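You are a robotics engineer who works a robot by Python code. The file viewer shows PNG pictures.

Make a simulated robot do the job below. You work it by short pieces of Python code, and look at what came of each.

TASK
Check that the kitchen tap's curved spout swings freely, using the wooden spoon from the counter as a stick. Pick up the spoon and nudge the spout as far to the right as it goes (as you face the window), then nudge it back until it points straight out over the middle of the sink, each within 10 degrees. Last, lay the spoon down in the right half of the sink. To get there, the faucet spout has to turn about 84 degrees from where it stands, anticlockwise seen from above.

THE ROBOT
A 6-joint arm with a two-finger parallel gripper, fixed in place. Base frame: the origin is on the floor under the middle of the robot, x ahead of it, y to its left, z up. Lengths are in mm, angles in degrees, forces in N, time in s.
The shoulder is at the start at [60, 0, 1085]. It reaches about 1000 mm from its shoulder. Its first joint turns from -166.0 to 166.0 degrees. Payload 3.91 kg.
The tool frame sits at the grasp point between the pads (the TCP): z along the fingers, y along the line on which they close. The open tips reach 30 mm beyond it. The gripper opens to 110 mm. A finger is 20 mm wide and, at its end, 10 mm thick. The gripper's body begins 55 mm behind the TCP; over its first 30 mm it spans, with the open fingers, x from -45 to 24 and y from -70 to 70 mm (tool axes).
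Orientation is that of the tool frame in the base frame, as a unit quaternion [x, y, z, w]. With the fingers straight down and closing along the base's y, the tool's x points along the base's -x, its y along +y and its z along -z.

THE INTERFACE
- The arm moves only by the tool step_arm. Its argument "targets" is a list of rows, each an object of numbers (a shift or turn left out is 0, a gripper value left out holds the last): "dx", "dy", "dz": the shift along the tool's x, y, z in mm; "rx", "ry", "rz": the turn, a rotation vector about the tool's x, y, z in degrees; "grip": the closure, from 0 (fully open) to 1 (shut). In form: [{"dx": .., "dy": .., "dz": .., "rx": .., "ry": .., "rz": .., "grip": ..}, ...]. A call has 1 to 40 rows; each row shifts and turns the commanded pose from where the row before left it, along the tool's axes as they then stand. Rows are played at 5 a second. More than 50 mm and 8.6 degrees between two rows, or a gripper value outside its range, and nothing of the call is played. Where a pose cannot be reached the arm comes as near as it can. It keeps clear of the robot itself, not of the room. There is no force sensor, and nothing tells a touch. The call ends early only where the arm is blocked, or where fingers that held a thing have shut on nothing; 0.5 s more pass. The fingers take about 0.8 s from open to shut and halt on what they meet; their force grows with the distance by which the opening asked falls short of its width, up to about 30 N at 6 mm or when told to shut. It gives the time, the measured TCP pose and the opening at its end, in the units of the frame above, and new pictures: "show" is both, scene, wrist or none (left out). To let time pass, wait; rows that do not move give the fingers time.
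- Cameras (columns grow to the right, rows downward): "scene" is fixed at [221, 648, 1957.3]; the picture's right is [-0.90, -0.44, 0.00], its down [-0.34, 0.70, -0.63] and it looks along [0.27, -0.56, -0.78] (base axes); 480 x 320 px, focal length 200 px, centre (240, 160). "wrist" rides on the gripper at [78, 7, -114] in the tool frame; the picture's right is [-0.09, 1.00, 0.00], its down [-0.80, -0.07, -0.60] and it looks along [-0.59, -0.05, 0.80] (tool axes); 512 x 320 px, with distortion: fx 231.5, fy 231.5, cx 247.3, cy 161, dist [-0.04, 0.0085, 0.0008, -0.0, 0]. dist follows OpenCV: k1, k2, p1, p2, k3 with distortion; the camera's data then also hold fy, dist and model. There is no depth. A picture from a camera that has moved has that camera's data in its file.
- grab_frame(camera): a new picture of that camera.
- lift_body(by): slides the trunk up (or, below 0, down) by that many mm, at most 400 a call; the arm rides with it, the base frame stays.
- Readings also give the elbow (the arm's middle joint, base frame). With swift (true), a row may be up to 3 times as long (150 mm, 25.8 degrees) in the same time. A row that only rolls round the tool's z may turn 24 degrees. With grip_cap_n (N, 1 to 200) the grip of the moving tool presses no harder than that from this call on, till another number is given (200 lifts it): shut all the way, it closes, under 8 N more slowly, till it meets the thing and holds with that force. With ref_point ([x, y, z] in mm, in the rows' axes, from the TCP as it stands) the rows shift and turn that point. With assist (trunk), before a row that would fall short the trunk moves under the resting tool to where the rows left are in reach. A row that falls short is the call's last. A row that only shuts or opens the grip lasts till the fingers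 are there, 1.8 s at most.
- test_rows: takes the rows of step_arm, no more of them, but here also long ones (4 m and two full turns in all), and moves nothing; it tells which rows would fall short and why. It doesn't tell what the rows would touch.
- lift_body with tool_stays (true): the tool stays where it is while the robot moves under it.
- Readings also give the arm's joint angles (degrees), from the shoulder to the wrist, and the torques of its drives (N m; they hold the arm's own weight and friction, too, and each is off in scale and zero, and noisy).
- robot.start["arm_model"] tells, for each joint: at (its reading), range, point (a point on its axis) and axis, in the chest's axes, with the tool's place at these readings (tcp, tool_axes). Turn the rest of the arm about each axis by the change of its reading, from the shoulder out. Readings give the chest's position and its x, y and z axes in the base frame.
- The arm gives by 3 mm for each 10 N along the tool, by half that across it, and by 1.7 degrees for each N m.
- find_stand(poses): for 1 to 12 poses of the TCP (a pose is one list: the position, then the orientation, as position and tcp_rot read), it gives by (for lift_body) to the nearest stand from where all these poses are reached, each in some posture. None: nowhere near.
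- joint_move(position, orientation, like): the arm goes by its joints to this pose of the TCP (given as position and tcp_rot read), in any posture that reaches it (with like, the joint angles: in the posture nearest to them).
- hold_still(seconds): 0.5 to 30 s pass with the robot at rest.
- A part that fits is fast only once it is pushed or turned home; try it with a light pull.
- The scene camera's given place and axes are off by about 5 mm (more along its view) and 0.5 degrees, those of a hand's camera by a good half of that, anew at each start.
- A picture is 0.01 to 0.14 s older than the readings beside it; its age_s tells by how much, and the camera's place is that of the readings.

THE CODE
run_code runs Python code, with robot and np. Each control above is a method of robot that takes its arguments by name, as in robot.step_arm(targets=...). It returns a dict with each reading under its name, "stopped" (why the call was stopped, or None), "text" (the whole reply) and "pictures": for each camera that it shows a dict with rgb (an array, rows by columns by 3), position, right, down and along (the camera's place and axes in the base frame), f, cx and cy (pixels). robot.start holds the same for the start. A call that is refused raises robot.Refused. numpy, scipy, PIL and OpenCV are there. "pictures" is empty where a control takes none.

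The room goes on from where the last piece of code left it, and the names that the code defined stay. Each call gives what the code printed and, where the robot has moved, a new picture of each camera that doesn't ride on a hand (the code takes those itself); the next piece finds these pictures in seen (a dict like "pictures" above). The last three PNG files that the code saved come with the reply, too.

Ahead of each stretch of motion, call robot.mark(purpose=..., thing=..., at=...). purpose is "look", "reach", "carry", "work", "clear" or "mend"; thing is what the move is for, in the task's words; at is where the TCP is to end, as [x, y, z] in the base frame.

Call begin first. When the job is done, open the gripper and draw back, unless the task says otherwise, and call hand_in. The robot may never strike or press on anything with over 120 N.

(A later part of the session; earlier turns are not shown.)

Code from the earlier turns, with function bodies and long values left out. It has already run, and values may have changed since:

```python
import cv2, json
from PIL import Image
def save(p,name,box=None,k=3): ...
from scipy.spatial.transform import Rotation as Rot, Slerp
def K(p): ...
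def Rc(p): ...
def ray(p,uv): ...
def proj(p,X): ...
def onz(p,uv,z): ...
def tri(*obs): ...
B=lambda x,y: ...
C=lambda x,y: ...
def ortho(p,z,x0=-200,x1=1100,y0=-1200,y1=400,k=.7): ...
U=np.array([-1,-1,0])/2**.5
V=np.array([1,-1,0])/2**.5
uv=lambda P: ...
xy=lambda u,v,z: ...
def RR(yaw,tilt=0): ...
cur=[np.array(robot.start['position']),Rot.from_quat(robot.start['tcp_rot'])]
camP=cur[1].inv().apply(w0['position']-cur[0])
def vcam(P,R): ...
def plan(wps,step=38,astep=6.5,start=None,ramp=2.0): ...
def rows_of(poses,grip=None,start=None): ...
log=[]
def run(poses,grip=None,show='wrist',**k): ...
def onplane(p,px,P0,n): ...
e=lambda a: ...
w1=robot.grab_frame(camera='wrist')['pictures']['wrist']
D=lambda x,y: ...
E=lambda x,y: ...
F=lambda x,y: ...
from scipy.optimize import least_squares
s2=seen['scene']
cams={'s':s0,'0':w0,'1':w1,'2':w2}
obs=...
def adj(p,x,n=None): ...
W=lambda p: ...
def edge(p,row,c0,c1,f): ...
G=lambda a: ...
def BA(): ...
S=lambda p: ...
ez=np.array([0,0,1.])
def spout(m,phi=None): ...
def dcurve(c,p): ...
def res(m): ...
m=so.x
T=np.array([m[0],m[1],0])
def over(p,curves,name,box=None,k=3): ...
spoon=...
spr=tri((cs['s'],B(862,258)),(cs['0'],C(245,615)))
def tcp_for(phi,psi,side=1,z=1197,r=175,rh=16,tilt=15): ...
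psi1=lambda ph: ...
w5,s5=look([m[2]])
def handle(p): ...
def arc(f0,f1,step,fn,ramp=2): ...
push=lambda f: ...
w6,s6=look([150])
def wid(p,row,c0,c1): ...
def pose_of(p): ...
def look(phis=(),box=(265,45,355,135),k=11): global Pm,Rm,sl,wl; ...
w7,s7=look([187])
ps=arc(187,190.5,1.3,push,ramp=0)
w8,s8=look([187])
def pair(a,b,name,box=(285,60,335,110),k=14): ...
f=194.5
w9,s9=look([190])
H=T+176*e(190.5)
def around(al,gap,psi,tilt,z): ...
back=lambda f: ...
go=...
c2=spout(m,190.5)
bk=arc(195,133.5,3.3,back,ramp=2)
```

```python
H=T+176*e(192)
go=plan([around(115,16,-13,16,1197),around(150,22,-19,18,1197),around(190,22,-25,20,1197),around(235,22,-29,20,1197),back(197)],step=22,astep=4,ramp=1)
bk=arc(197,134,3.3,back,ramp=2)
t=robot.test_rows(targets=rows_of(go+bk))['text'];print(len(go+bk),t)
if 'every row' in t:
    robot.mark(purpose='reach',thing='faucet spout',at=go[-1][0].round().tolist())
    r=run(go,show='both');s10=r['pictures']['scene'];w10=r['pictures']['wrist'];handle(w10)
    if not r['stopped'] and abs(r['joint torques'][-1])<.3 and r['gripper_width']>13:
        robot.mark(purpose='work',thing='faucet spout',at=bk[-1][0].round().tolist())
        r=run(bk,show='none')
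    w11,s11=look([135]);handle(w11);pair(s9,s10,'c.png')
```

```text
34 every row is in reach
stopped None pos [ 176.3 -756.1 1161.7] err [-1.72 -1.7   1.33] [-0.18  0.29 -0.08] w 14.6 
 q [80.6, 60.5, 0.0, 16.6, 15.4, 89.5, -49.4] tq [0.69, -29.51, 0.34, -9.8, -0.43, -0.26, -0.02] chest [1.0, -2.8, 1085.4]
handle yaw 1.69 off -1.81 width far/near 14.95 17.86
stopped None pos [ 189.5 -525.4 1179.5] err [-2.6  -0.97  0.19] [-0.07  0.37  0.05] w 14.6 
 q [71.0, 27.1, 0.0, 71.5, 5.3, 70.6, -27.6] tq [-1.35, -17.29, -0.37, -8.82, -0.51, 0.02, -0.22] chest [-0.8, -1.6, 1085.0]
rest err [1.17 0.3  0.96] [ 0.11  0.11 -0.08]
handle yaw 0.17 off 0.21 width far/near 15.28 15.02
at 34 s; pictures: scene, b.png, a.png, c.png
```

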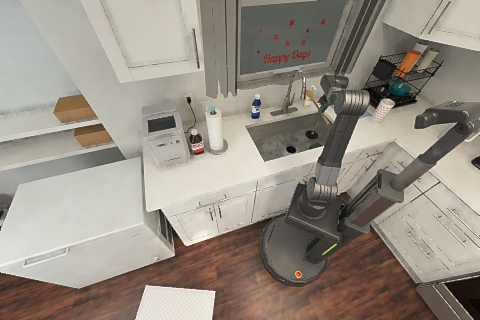

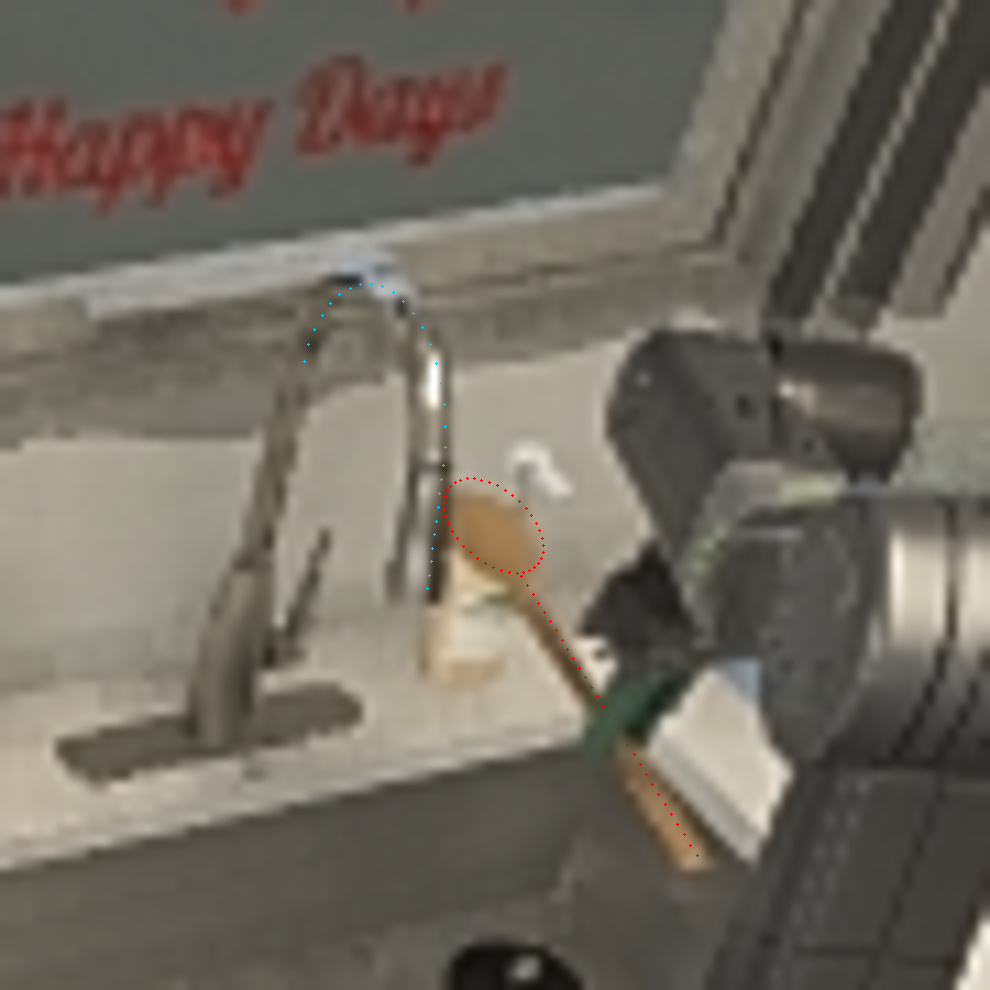

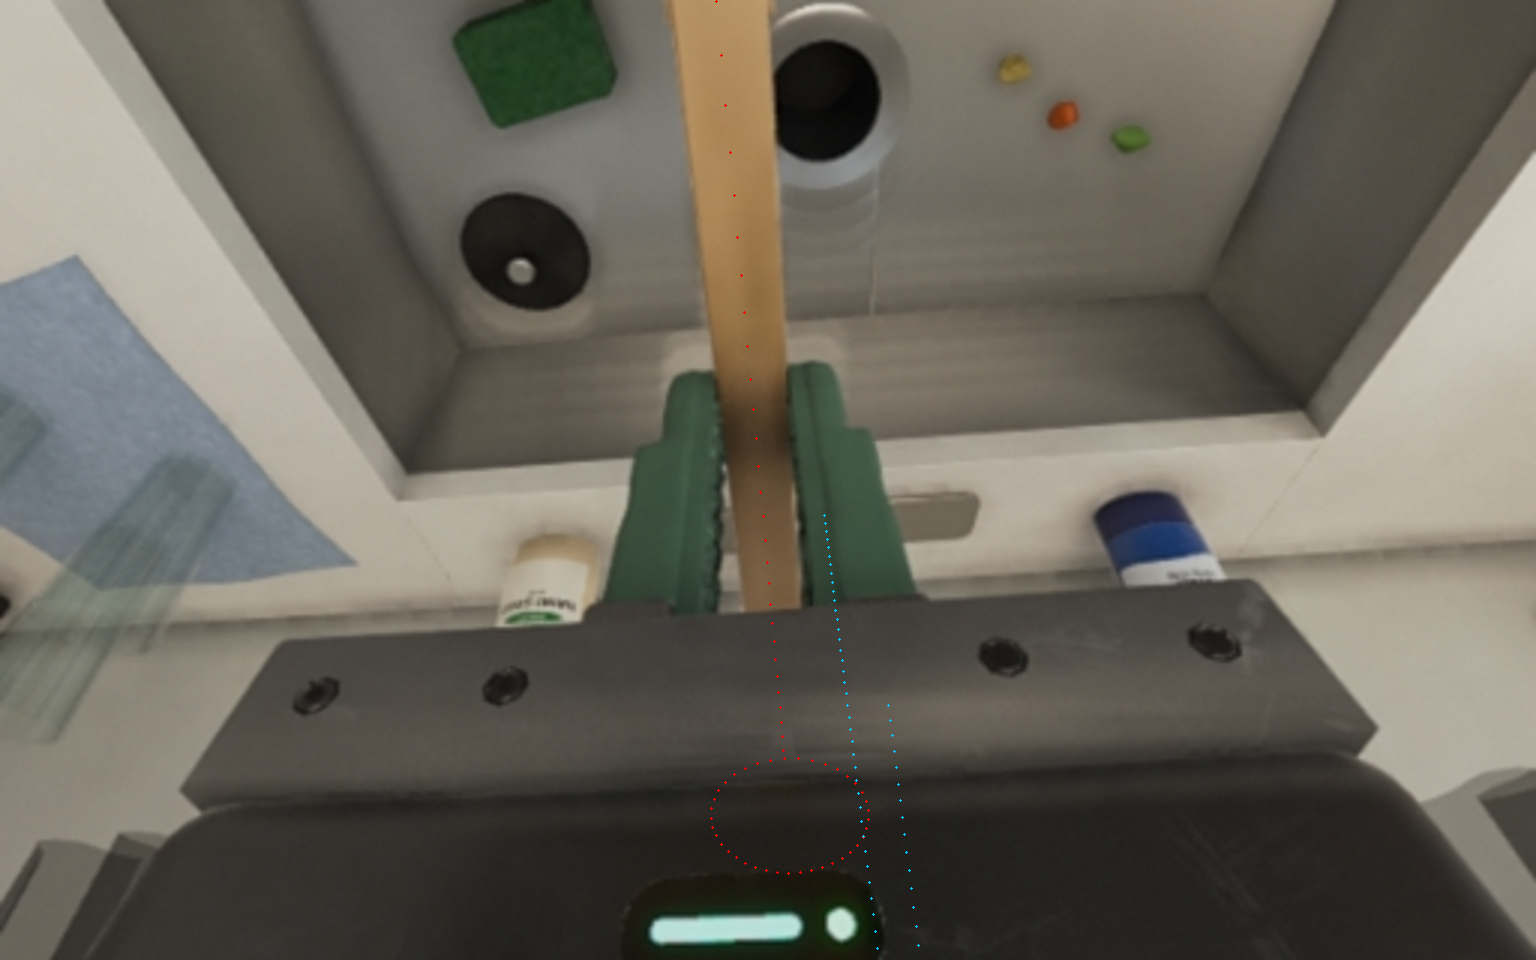

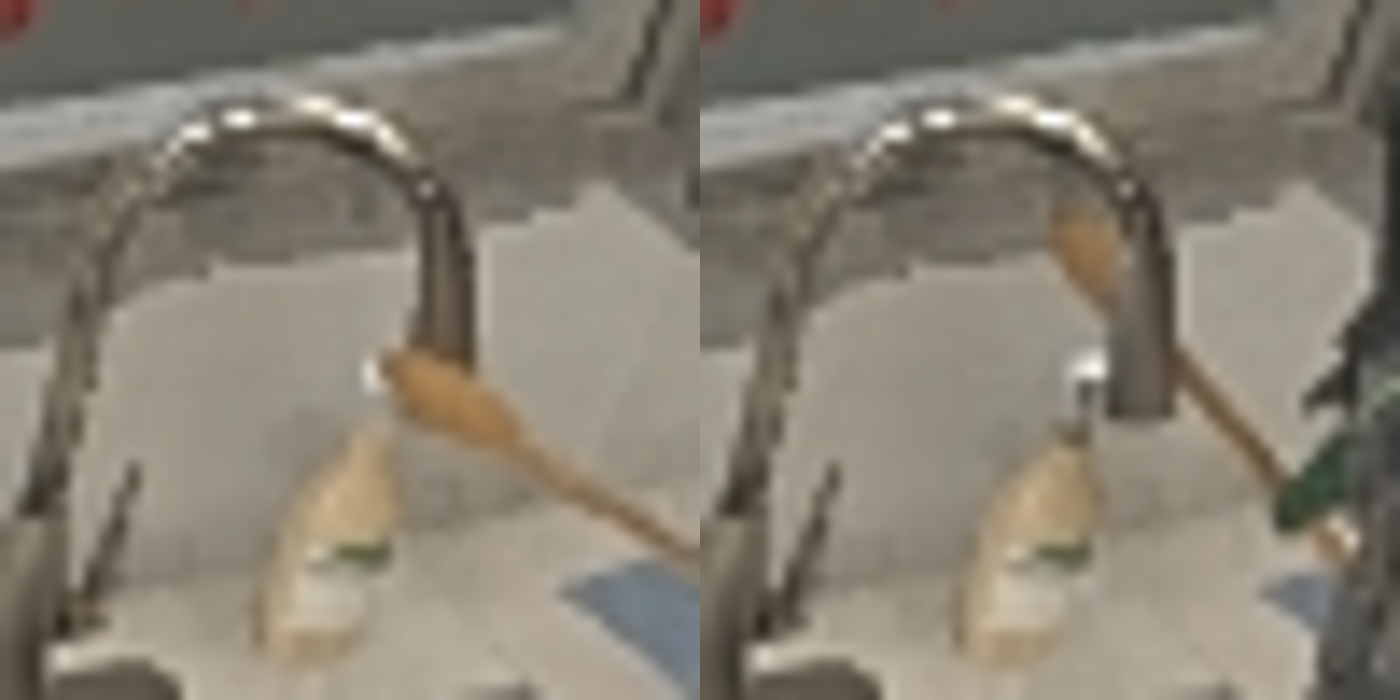

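```python
cams.update({'5':w5,'6':w6,'7':w7,'9':w9,'11':w11})
def add(n,**k): obs.setdefault(n,{}).update({a[1:]:C(*b) for a,b in k.items()})
add('red',_6=(1016,134),_7=(1109,245),_9=(1117,271),_11=(1063,115))
add('yel',_6=(977,80),_7=(1104,190),_9=(1120,217),_11=(1014,69))
add('green',_6=(1076,167),_7=(1133,289),_9=(1135,315),_11=(1131,138))
add('knob',_5=(355,324),_6=(448,209),_7=(591,120),_9=(628,101),_11=(520,272))
add('drain',_7=(961,127),_9=(990,143))
add('BL',_5=(1157,217),_6=(1209,474),_7=(1170,569),_11=(1324,436))
add('BR',_0=(268,390),_5=(305,552),_6=(287,439),_7=(361,319),_9=(388,286),_11=(397,500))
add('mat',_5=(324,609),_6=(240,503),_7=(237,372),_9=(243,331),_11=(359,565))
add('fBL',_0=(786,582),_1=(692,432),_5=(1055,78),_6=(1121,323),_7=(1100,424),_9=(1086,444),_11=(1206,293))
add('fBR',_0=(350,314),_5=(376,404),_6=(374,284),_7=(441,163),_9=(464,130),_11=(463,349))
add('fFL',_7=(1486,113),_9=(1470,178))
add('sp1',_0=(513,245),_5=(174,155),_11=(453,42))
add('sp2',_5=(254,215),_6=(440,53),_11=(500,129))
obs['sp1'].pop('0');obs['sp2']['0']=C(513,245)
add('sp3',_0=(586,285),_5=(313,146),_6=(570,37),_11=(613,95))
xb2,cs2,X2=BA()
```

```text
cost 65.86009194465692 153 scene [ 1.77  2.54  4.17  0.07  0.65 -0.68] wrist [-0.83 -5.39  4.58  0.12 -0.18  0.17] z [914.33   4.42  11.08] [0.47 4.72 0.93]
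FL [ 416.92 -170.45  914.59] [-174.28  415.33  914.59] [1.34 1.11 1.03]
BL [ 685.51 -436.21  914.12] [-176.28  793.18  914.12] [1.3  0.94 0.93]
mat [  189.93 -1041.35   914.69] [602.04 870.65 914.69] [1.22 1.42 0.9 ]
red [ 445.35 -439.11  719.14] [ -4.42 625.41 719.14] [1.44 0.81 2.08]
yel [ 388.61 -445.13  719.51] [ 39.97 589.54 719.51] [1.27 0.77 2.02]
green [ 502.59 -413.61  718.46] [-62.92 647.85 718.46] [1.63 0.88 2.14]
drain [ 300.48 -552.08  713.07] [177.91 602.85 713.07] [1.29 0.83 2.24]
knob [ 189.4  -806.54  741.86] [436.38 704.23 741.86] [0.97 1.03 1.59]
rA [990.31 769.46   4.48] [-1244.35   156.17     4.48] [4.09 4.11 4.8 ]
rB [456.35 550.13   4.22] [-711.69  -66.31    4.22] [2.48 3.1  4.79]
rC [ 242.33 1083.23    4.46] [-937.31 -594.6     4.46] [3.   5.   4.81]
rD [ 776.68 1302.14    4.43] [-1469.95  -371.55     4.43] [4.06 6.3  4.83]
neck [621.81  67.27 922.2 ] [-487.25  392.12  922.2 ] [2.   1.71 2.63]
end [459.71 -75.69 919.57] [-271.55  378.58  919.57] [1.78 1.72 3.02]
tip [683.95 117.38 925.35] [-566.62  400.62  925.35] [4.41 3.98 5.21]
ring [ 426.67 -581.77 1235.93] [ 109.67  713.07 1235.93] [5.86 5.44 7.25]
lever [ 426.28 -788.57 1070.4 ] [ 256.17  859.03 1070.4 ] [ 6.91 12.58 13.4 ]
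headbot [ 420.33 -560.11 1155.63] [  98.84  693.28 1155.63] [5.17 4.58 8.27]
BR [ 185.81 -935.85  913.64] [530.35 793.13 913.64] [1.08 1.09 0.87]
fBL [ 692.49 -436.67  717.09] [-180.89  798.44  717.09] [1.75 1.01 2.03]
fBR [ 188.11 -943.43  711.48] [534.09 800.12 711.48] [1.15 1.51 1.95]
fFL [ 445.36 -131.72  687.32] [-221.77  408.06  687.32] [16.23 19.85 21.25]
sp1 [  73.17 -675.47  741.75] [425.89 529.37 741.75] [1.21 1.53 2.66]
sp2 [ 122.72 -709.93  741.75] [415.22 588.77 741.75] [0.93 1.22 2.09]
sp3 [ 174.94 -638.44  739.23] [327.75 575.15 739.23] [0.88 1.01 2.05]
at 34 s; pictures: none, as the robot has not moved
```

```python
def ortho2(p,z,u0=100,u1=600,v0=370,v1=850,k=1.6):
    us=np.arange(u0,u1,1/k);vs=np.arange(v1,v0,-1/k);A,Bv=np.meshgrid(us,vs)
    P=(A[...,None]*U+Bv[...,None]*V+z*ez).reshape(-1,3)
    c=(P-p['position'])@Rc(p);n=c[:,:2]/np.maximum(c[:,2:],1e-3);d=p.get('dist',np.zeros(5));r2=(n**2).sum(1,keepdims=True)
    q=(n*(1+d[0]*r2+d[1]*r2**2)*p['f']+[p['cx']-.5,p['cy']-.5]).clip(-1e4,1e4).reshape(*A.shape,2).astype(np.float32)
    im=cv2.remap(np.asarray(p['rgb']).astype(np.uint8),q[...,0],q[...,1],cv2.INTER_CUBIC)
    for s_ in place[0]+place[1].apply(spoon):
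        a=uv(s_);cv2.circle(im,(int((a[0]-u0)*k),int((v1-a[1])*k)),2,(255,0,0),-1)
    for s_ in place[0]+place[1].apply([[x,y,0] for x in(-10,10) for y in(-32,-18,18,32)]):
        a=uv(s_);cv2.circle(im,(int((a[0]-u0)*k),int((v1-a[1])*k)),2,(0,255,255),-1)
    return im
place=(xy(273,570,746),RR(-50))
Image.fromarray(np.hstack([ortho2(cs2['0'],714),ortho2(cs2['11'],714)])).save('a.png')
am=robot.start['arm_model'];ch=np.array([0,-2,1085.5])
def fk(q):
    R=Rot.identity();t=np.zeros(3);pts=[]
    for i in range(7):
        p=np.array(am['point'][i]);pts.append(R.apply(p)+t+ch)
        Ri=Rot.from_rotvec(np.array(am['axis'][i])*(q[i]-am['at'][i]),degrees=True);t=t+R.apply(p-Ri.apply(p));R=R*Ri
    return R.apply(am['tcp'])+t+ch,R*Rot.from_matrix(np.array(am['tool_axes']).T),np.array(pts)
def ik(P,R,q0): return least_squares(lambda q:np.r_[fk(q)[0]-P,5*(fk(q)[1]*R.inv()).as_rotvec(degrees=True),q[2]],q0).x
print(uv(cur[0]))
ps=plan([(xy(262,508,1150),RR(-47,9)),(xy(273,555,960),RR(-50,2)),(place[0]+[0,0,35],place[1])],step=38,astep=6)
q=np.array(log[-1]['joint angles']);c3=spout(m,134)
for p,R in ps+[place]:
    q=ik(p,R,q);pts=fk(q)[2];sp=p+R.apply(spoon);ax=p+R.apply([[0,0,-z] for z in range(50,250,10)]);dn=(pts[4]-pts[3]);
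    lat=np.cross(ez,e(-q[0]));fa=pts[5]+65*lat
    print(uv(p).round(),q.round(),'spoon-spout',round(np.linalg.norm(sp[:,None]-c3[None],axis=2).min()),'axis-spout',round(np.linalg.norm(ax[:,None]-c3[None],axis=2).min()),'fore-spout',round(np.linalg.norm(fa-c3,axis=1).min()),'cam',uv(p+R.apply(camP)).round(),'fa',uv(fa).round(),'j5',uv(pts[4]).round(),'tipv',round((sp@V).max()))
print(robot.test_rows(targets=rows_of(ps+[place]))['text'])
```

```text
[ 234.99  506.66 1179.31]
[ 245.  506. 1171.] [ 72.  29.  -0.  71.   5.  71. -28.] spoon-spout 28 axis-spout 188 fore-spout 230 cam [ 238.  407. 1268.] fa [ 186.  496. 1372.] j5 [  78.  282. 1419.] tipv 712
[ 261.  507. 1152.] [ 73.  31.  -0.  70.   4.  71. -27.] spoon-spout 49 axis-spout 186 fore-spout 214 cam [ 253.  412. 1252.] fa [ 203.  505. 1355.] j5 [  90.  294. 1407.] tipv 714
[ 269.  518. 1117.] [ 73.  35.   0.  70.   3.  69. -26.] spoon-spout 73 axis-spout 173 fore-spout 184 cam [ 259.  426. 1220.] fa [ 210.  523. 1320.] j5 [ 100.  315. 1387.] tipv 724
[ 272.  528. 1081.] [ 72.  39.   0.  69.   2.  66. -24.] spoon-spout 106 axis-spout 166 fore-spout 157 cam [ 261.  440. 1186.] fa [ 213.  539. 1285.] j5 [ 107.  334. 1366.] tipv 735
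[ 273.  538. 1044.] [ 72.  43.  -0.  69.   2.  64. -23.] spoon-spout 137 axis-spout 158 fore-spout 135 cam [ 261.  452. 1152.] fa [ 214.  553. 1248.] j5 [ 112.  352. 1343.] tipv 745
[ 273.  547. 1007.] [ 71.  47.  -0.  69.   1.  61. -22.] spoon-spout 131 axis-spout 151 fore-spout 114 cam [ 261.  463. 1117.] fa [ 214.  565. 1212.] j5 [ 117.  368. 1320.] tipv 753
[273. 554. 970.] [ 71.  51.  -0.  69.   1.  58. -21.] spoon-spout 127 axis-spout 145 fore-spout 96 cam [ 260.  471. 1081.] fa [ 214.  574. 1175.] j5 [ 121.  383. 1296.] tipv 760
[273. 558. 932.] [ 71.  55.   0.  68.   1.  56. -21.] spoon-spout 123 axis-spout 140 fore-spout 90 cam [ 261.  477. 1044.] fa [ 214.  581. 1137.] j5 [ 126.  396. 1271.] tipv 764
[273. 563. 894.] [ 70.  59.   0.  68.   0.  53. -21.] spoon-spout 126 axis-spout 137 fore-spout 100 cam [ 261.  483. 1007.] fa [ 214.  587. 1099.] j5 [ 130.  409. 1244.] tipv 768
[274. 566. 857.] [ 70.  63.   0.  67.   0.  50. -20.] spoon-spout 141 axis-spout 144 fore-spout 122 cam [261. 487. 970.] fa [ 215.  592. 1062.] j5 [ 134.  420. 1216.] tipv 772
[273. 569. 819.] [ 70.  67.   0.  65.   0.  48. -20.] spoon-spout 164 axis-spout 161 fore-spout 152 cam [261. 490. 933.] fa [ 214.  596. 1024.] j5 [ 137.  431. 1188.] tipv 774
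[273. 570. 794.] [ 70.  69.  -0.  64.   0.  46. -20.] spoon-spout 182 axis-spout 176 fore-spout 173 cam [261. 492. 907.] fa [214. 597. 999.] j5 [ 140.  437. 1168.] tipv 775
[273. 570. 781.] [ 70.  71.  -0.  64.   0.  45. -20.] spoon-spout 192 axis-spout 185 fore-spout 185 cam [261. 492. 895.] fa [214. 597. 986.] j5 [ 141.  439. 1158.] tipv 775
[273. 570. 746.] [ 70.  75.   0.  62.   0.  43. -20.] spoon-spout 221 axis-spout 212 fore-spout 217 cam [261. 492. 860.] fa [214. 597. 951.] j5 [ 144.  446. 1130.] tipv 775
every row is in reach
at 34 s; pictures: scene, a.png
```

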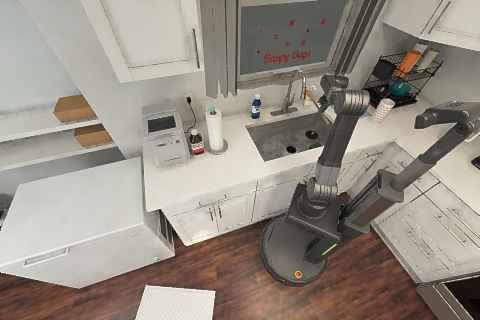

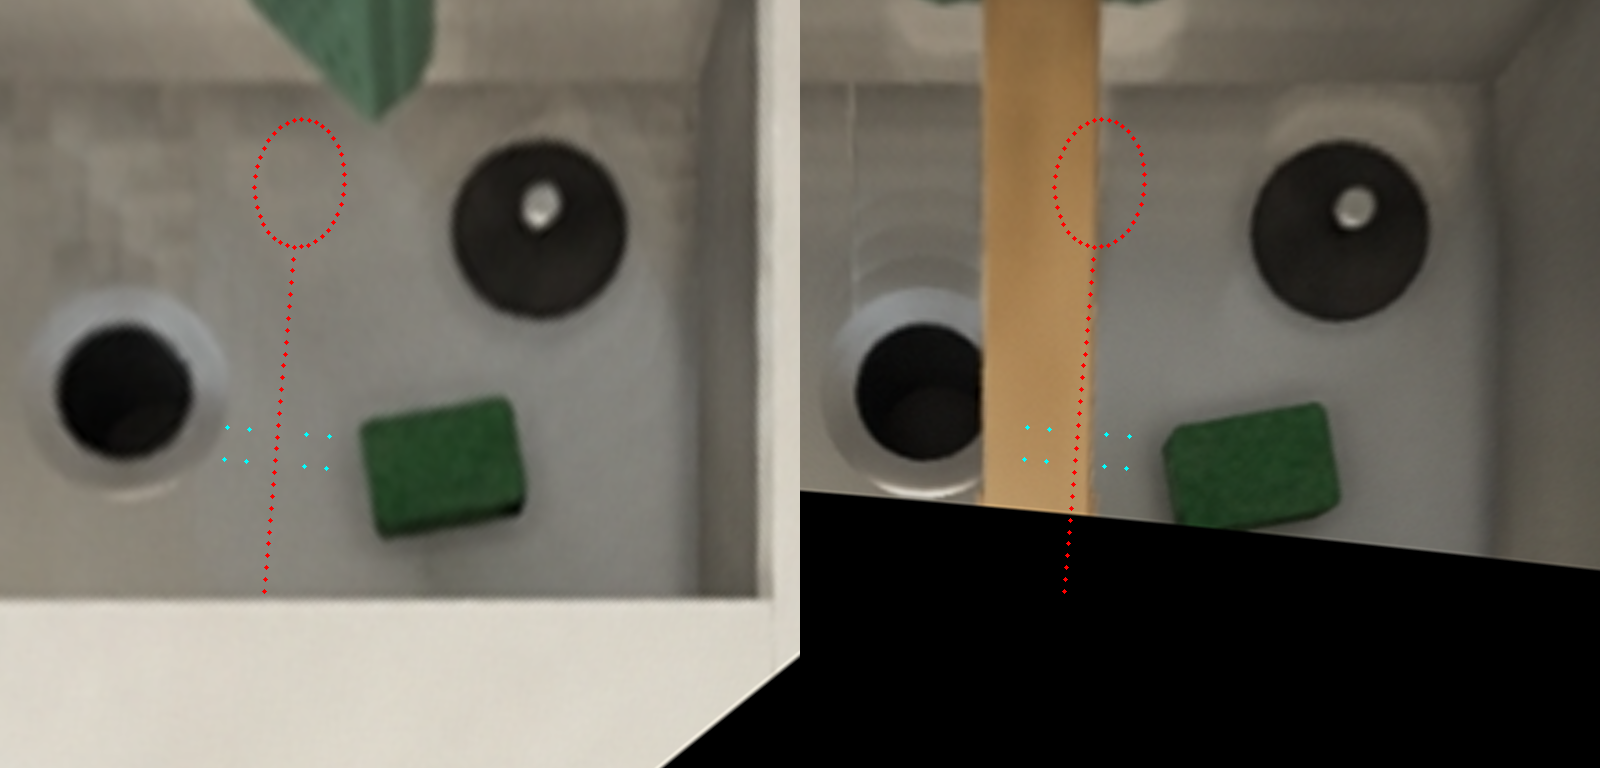

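```python
place=(xy(276,565,745),RR(-51))
ps=plan([(xy(275,508,1145),RR(-47,9)),(xy(308,540,945),RR(-50,1)),(xy(292,555,845),RR(-51,0)),(place[0]+[0,0,22],place[1])],step=38,astep=6,ramp=3)
q=np.array(log[-1]['joint angles']);mn=[]
for p,R in ps:
    q=ik(p,R,q);pts=fk(q)[2];mn.append(round(np.linalg.norm(pts[5]+65*np.cross(ez,e(-q[0]))-c3,axis=1).min()))
print(mn);t=robot.test_rows(targets=rows_of(ps+[place]))['text'];print(t)
if 'every row' in t and min(mn)>105:
    robot.mark(purpose='carry',thing='wooden spoon',at=place[0].round().tolist())
    r=run(ps,show='none');w12,s12=look([135],box=(255,55,365,165),k=9);handle(w12)
```

```text
[233, 225, 209, 182, 160, 143, 128, 117, 115, 120, 134, 157, 177, 192, 200]
every row is in reach
stopped None pos [ 202.2 -594.6  767.7] err [-2.15  0.08  0.7 ] [-0.   -0.   -0.29] w 14.6 
 q [70.4, 71.6, 0.0, 64.5, -0.1, 43.9, -19.1] tq [0.57, -26.97, 0.32, -5.15, -0.63, 0.16, -0.01] chest [1.5, -3.5, 1085.2]
rest err [-0.68  0.79  0.86] [ 0.13 -0.06 -0.26]
handle yaw -0.0 off 0.32 width far/near 14.74 14.88
at 38 s; pictures: scene, b.png, a.png
```

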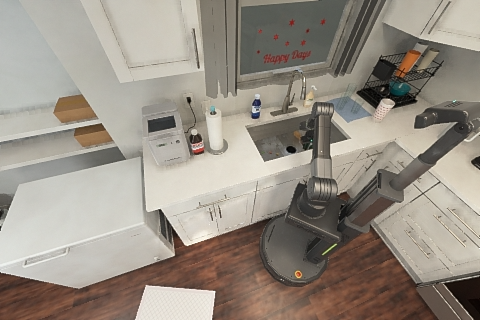

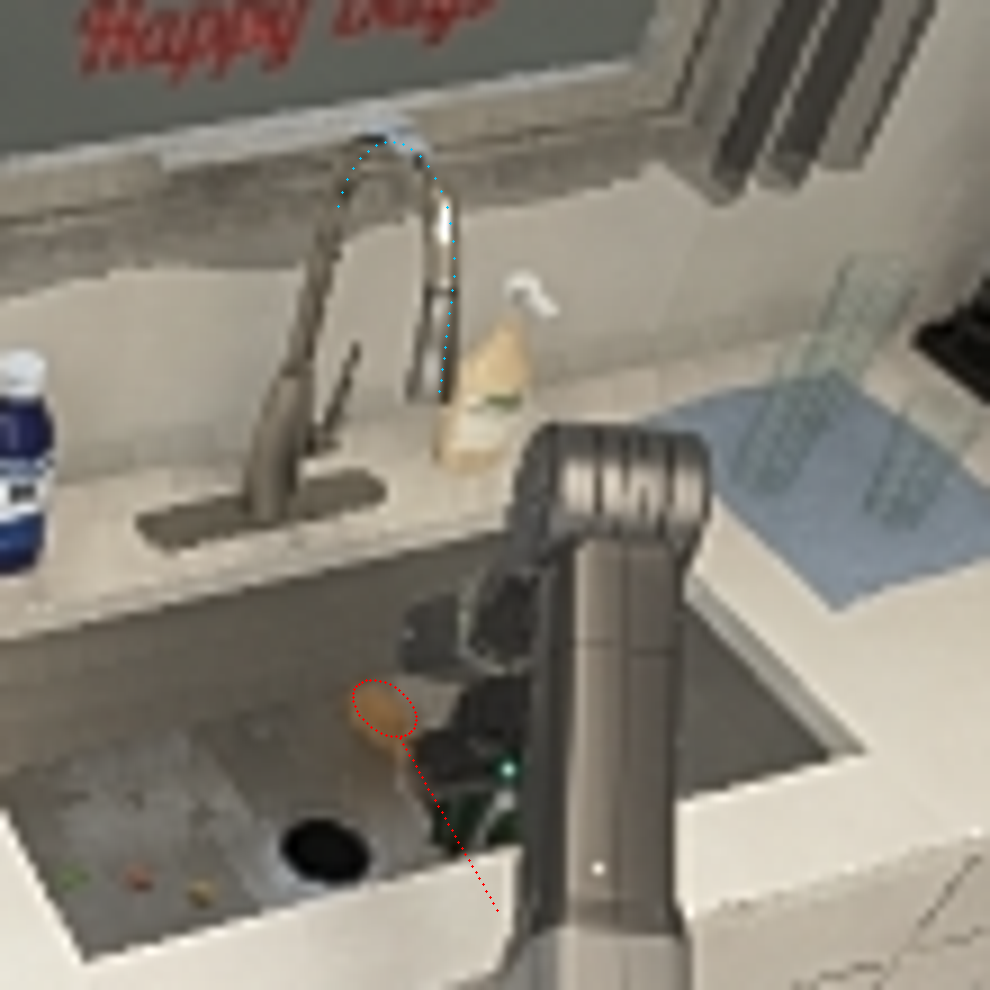

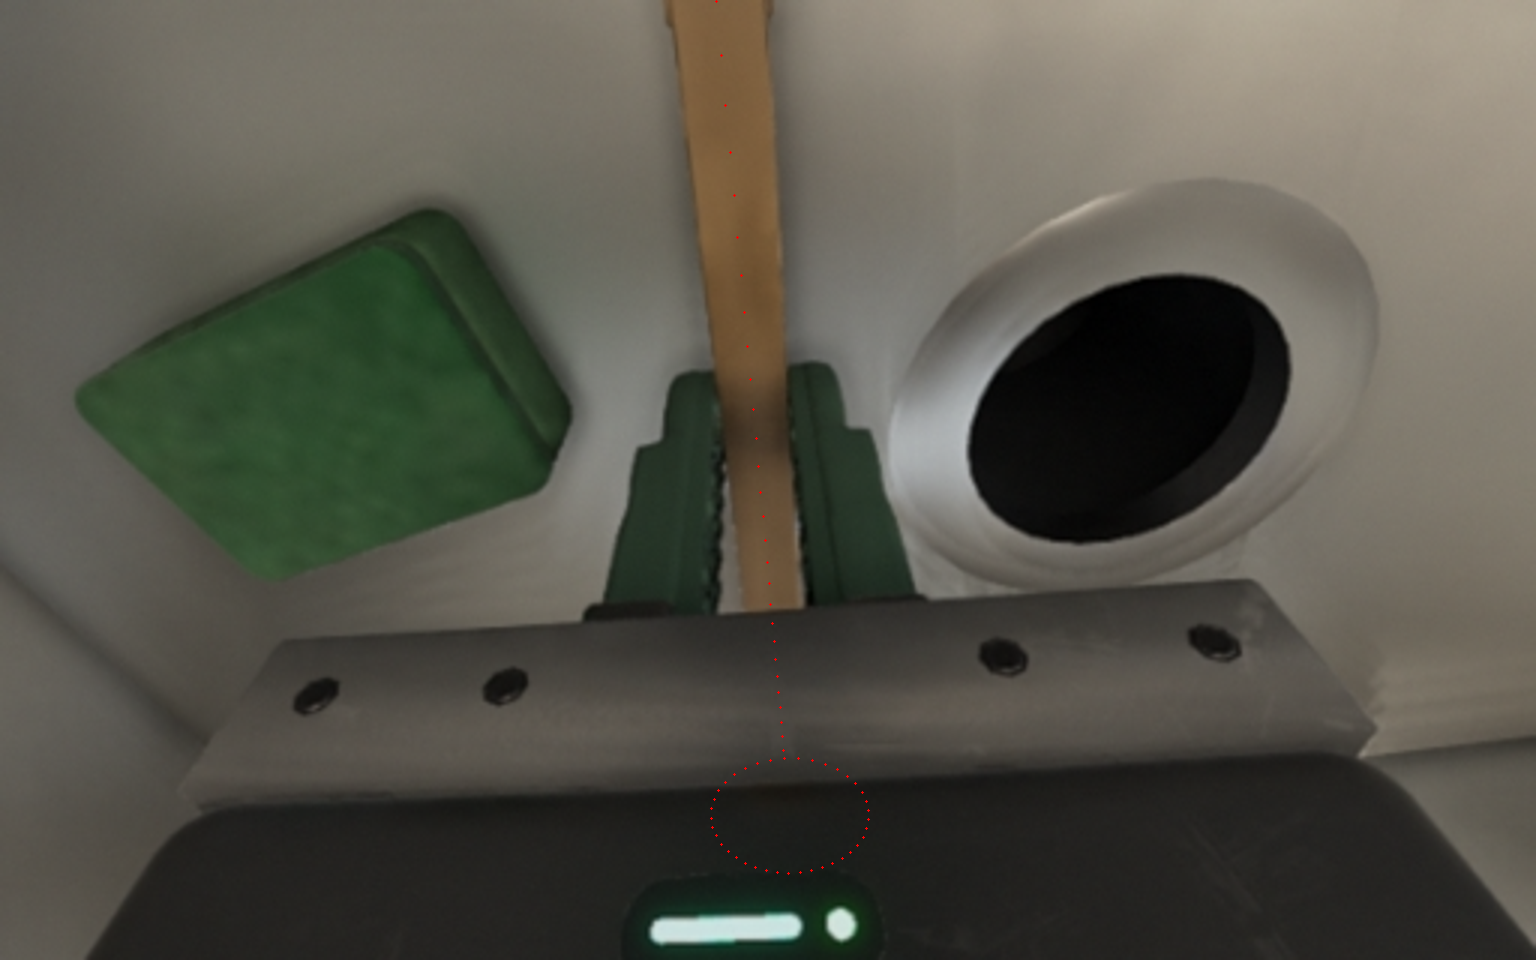

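```python
def circ(p,seed,z):
    g=cv2.resize(np.asarray(p['rgb']).astype(np.float32).mean(2),None,fx=3,fy=3,interpolation=cv2.INTER_CUBIC);n,l=cv2.connectedComponents((g<68).astype(np.uint8));k=(l==l[seed[1],seed[0]]).astype(np.uint8)
    ct=max(cv2.findContours(k,cv2.RETR_EXTERNAL,cv2.CHAIN_APPROX_NONE)[0],key=len)[::5,0]
    P=np.array([uv(onz(adj(p,xb2[6:12]),(a+.5)/3,z))[:2] for a in ct]);s_=np.linalg.lstsq(np.c_[2*P,np.ones(len(P))],(P**2).sum(1),rcond=None)[0];return np.r_[s_[:2],np.sqrt(s_[2]+s_[:2]@s_[:2])]
zs=np.arange(704,724,1.);er=[np.linalg.norm(circ(w12,(1120,410),z)-(circ(w7,(961,127),z)+circ(w1,(577,98),z))/2) for z in zs];zf=zs[np.argmin(er)];print(zf,min(er))
if 709<=zf<=718:
    tgt=np.r_[place[0][:2],zf+30.5]
    robot.mark(purpose='carry',thing='wooden spoon',at=tgt.round().tolist())
    r=run(plan([(tgt,place[1])],step=9,ramp=1),show='none');w13,s13=look([135],box=(255,55,365,165),k=9);handle(w13)
```

```text
709.0 1.5956663004953646
stopped None pos [ 203.1 -596.1  742.2] err [-1.25 -1.42  2.7 ] [ 0.05  0.1  -0.18] w 14.6 
 q [70.4, 74.5, 0.0, 63.2, 0.0, 42.1, -19.2] tq [0.98, -25.7, -0.03, -4.48, -0.57, 0.14, 0.0] chest [1.5, -3.4, 1085.3]
rest err [0.6  0.81 3.09] [ 0.   -0.17 -0.31]
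handle yaw -0.01 off 0.31 width far/near 14.68 14.7
at 39 s; pictures: scene, b.png, a.png
```

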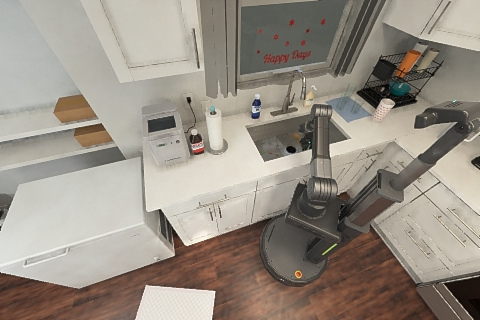

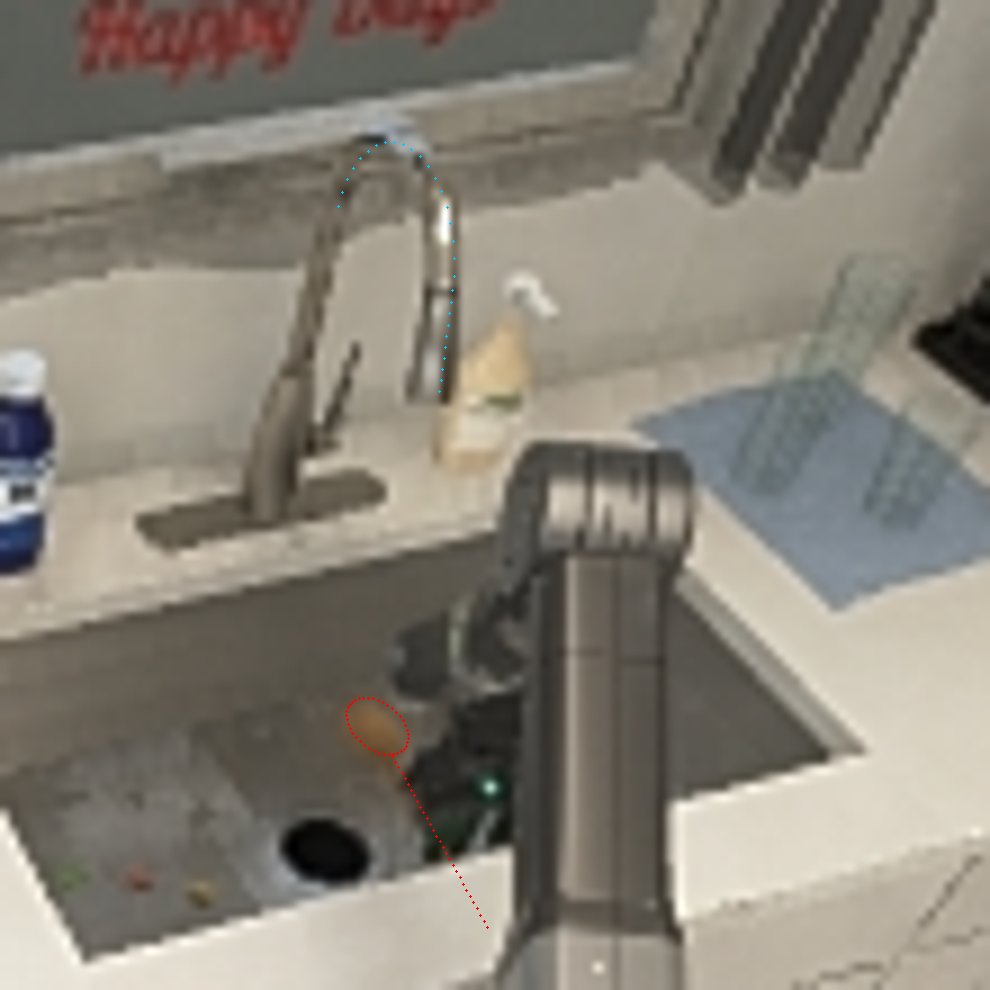

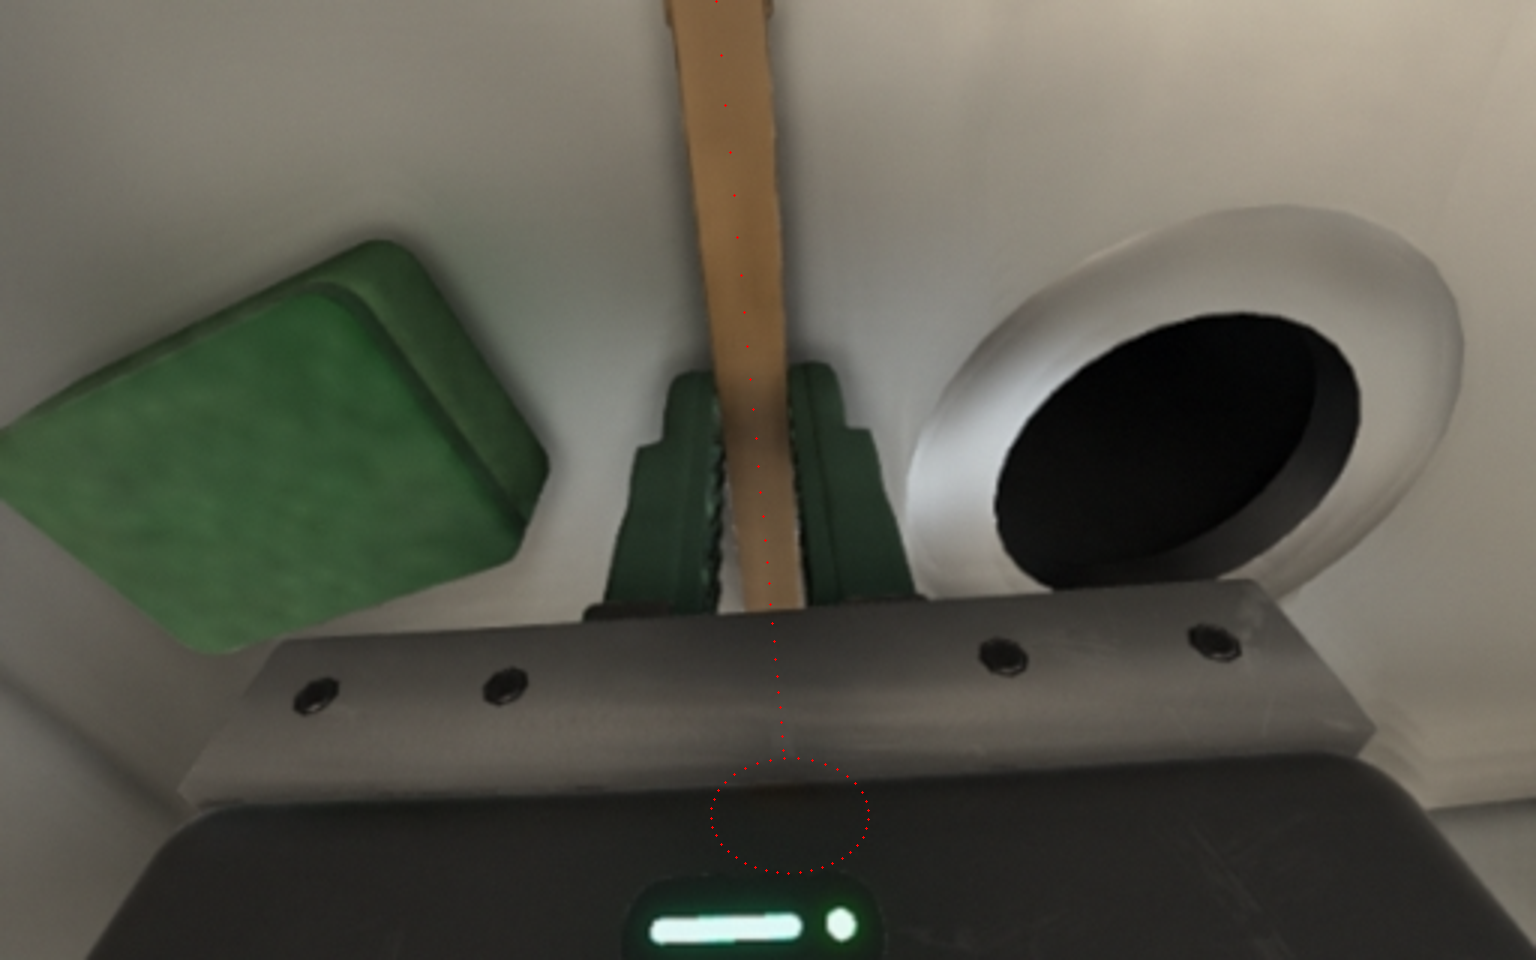

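```python
end=(xy(330,480,1120),RR(-51))
robot.mark(purpose='clear',thing='wooden spoon',at=end[0].round().tolist())
r=robot.step_arm(targets=[{'grip':0.67}]);print(r['gripper_width'],r['position'],r['stopped'])
if r['gripper_width']>28:
    ps=plan([(place[0]+[0,0,40],place[1]),(xy(305,545,860),RR(-51)),(xy(325,510,960),RR(-51)),end],step=40,ramp=2)
    rows=rows_of(ps)
    for row,(p,R) in zip(rows,ps): row['grip']=float(np.interp(p[2],[820,1050],[.67,0]))
    r=robot.step_arm(targets=rows);cur[:]=list(ps[-1]);log.append(r);print(r['text'])
w14,s14=look([135],box=(255,55,365,165),k=9)
save(w14,'a.png',k=3);pair(s2,s14,'c.png',(190,55,400,190),4)
```

```text
36.6 [202.9, -596.0, 741.9] None
time_s: 43.6
position: [105.7, -572.9, 1120.9]
tcp_rot: [0.432, 0.902, 0.001, -0.002]
gripper_width: 109.9
joint angles: [78.9, 38.6, 0.0, 63.9, -0.1, 77.6, -27.8]
joint torques: [-0.22, -21.0, -0.26, -8.7, -0.89, 0.02, 0.04]
elbow: [103.7, -225.6, 1455.2]
joints allow a turn about the tool's z of: [200.0, -140.0]
trunk travel left (down, up): [-500.0, 40.0]
chest position: [1.0, -3.0, 1085.2]
chest axes: [[1.0, 0.0, 0.0002], [0.0, 1.0, 0.0019], [-0.0002, -0.0019, 1.0]]
rest err [ 0.36 -0.46  0.84] [ 0.17  0.02 -0.17]
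at 44 s; pictures: scene, b.png, a.png, c.png
```

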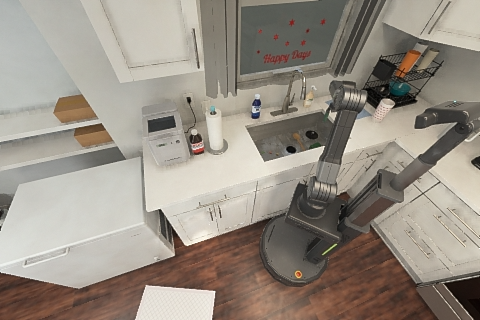

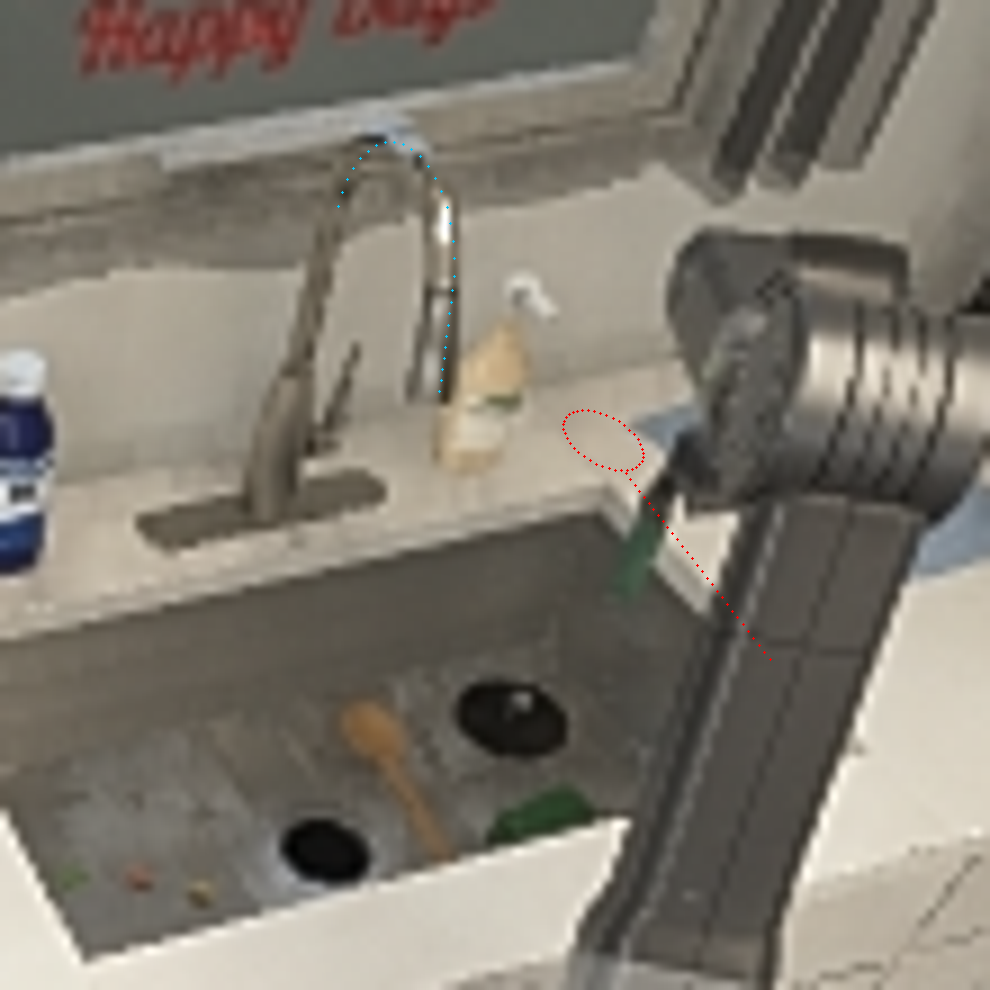

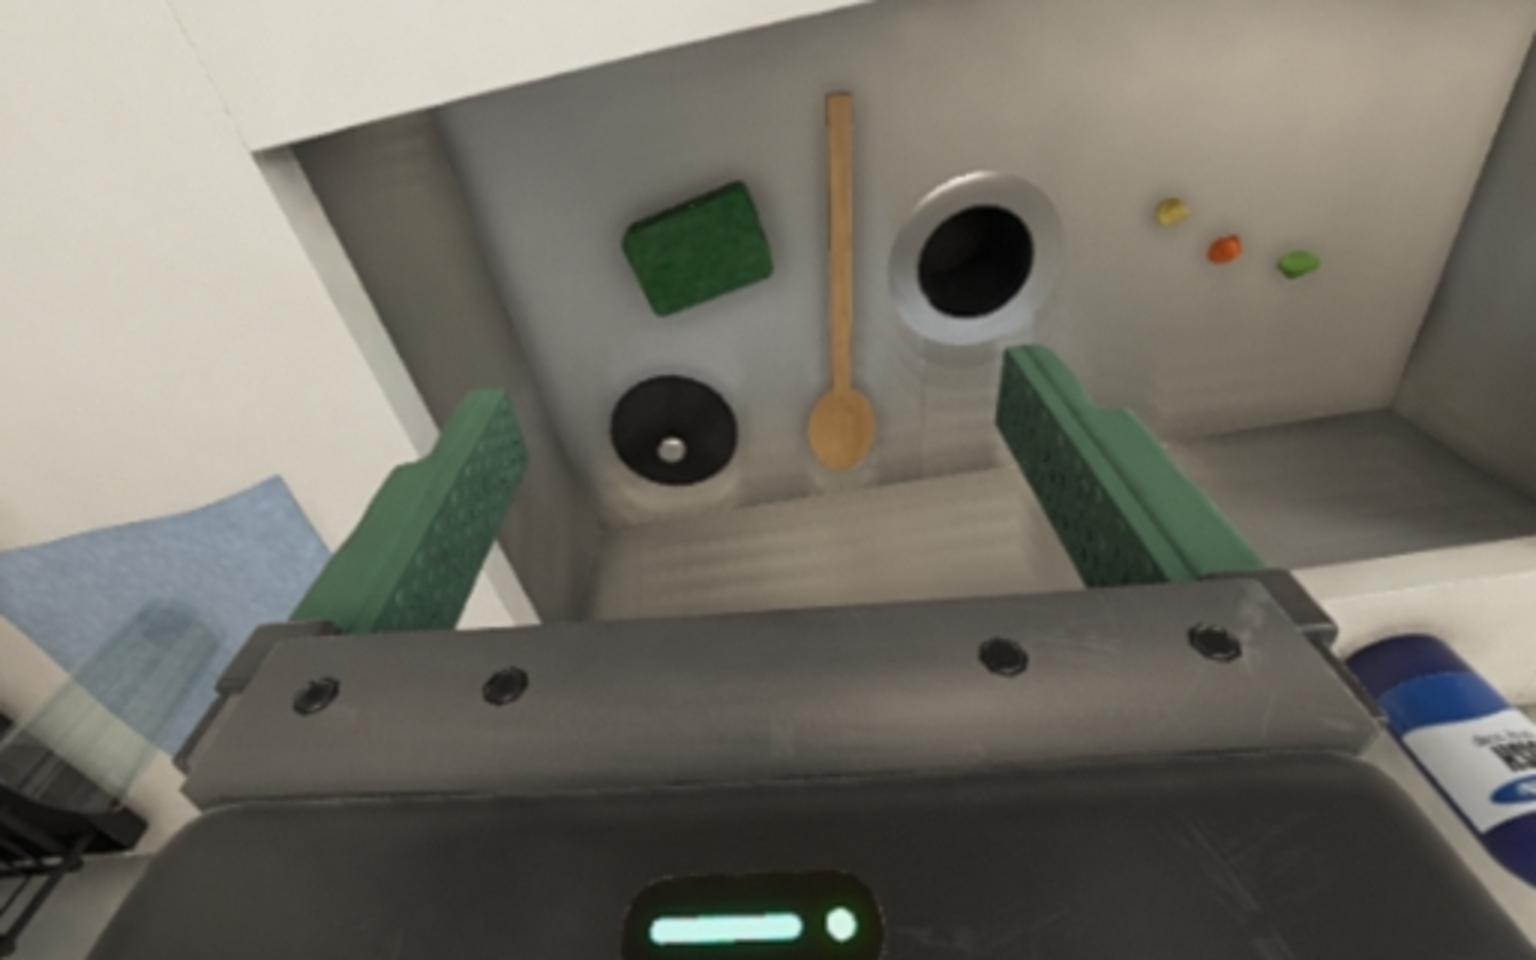

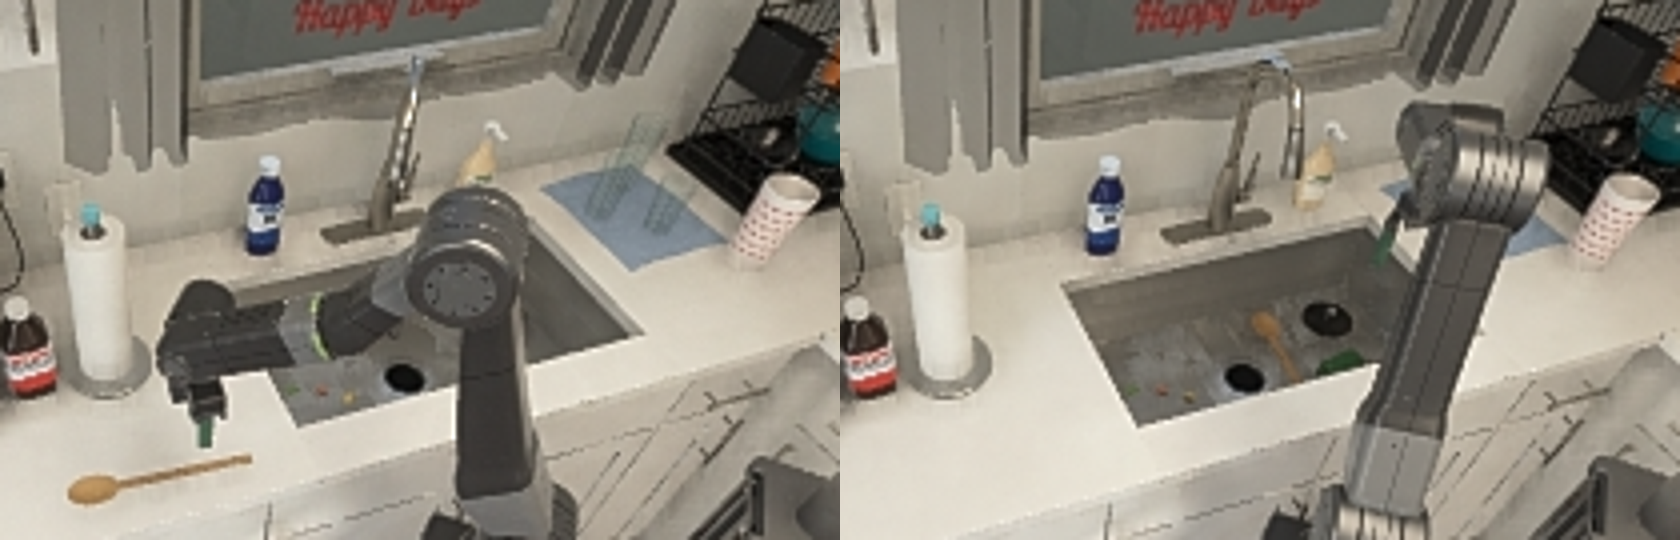

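Request:
hand_in()

```text
Handed in.
```

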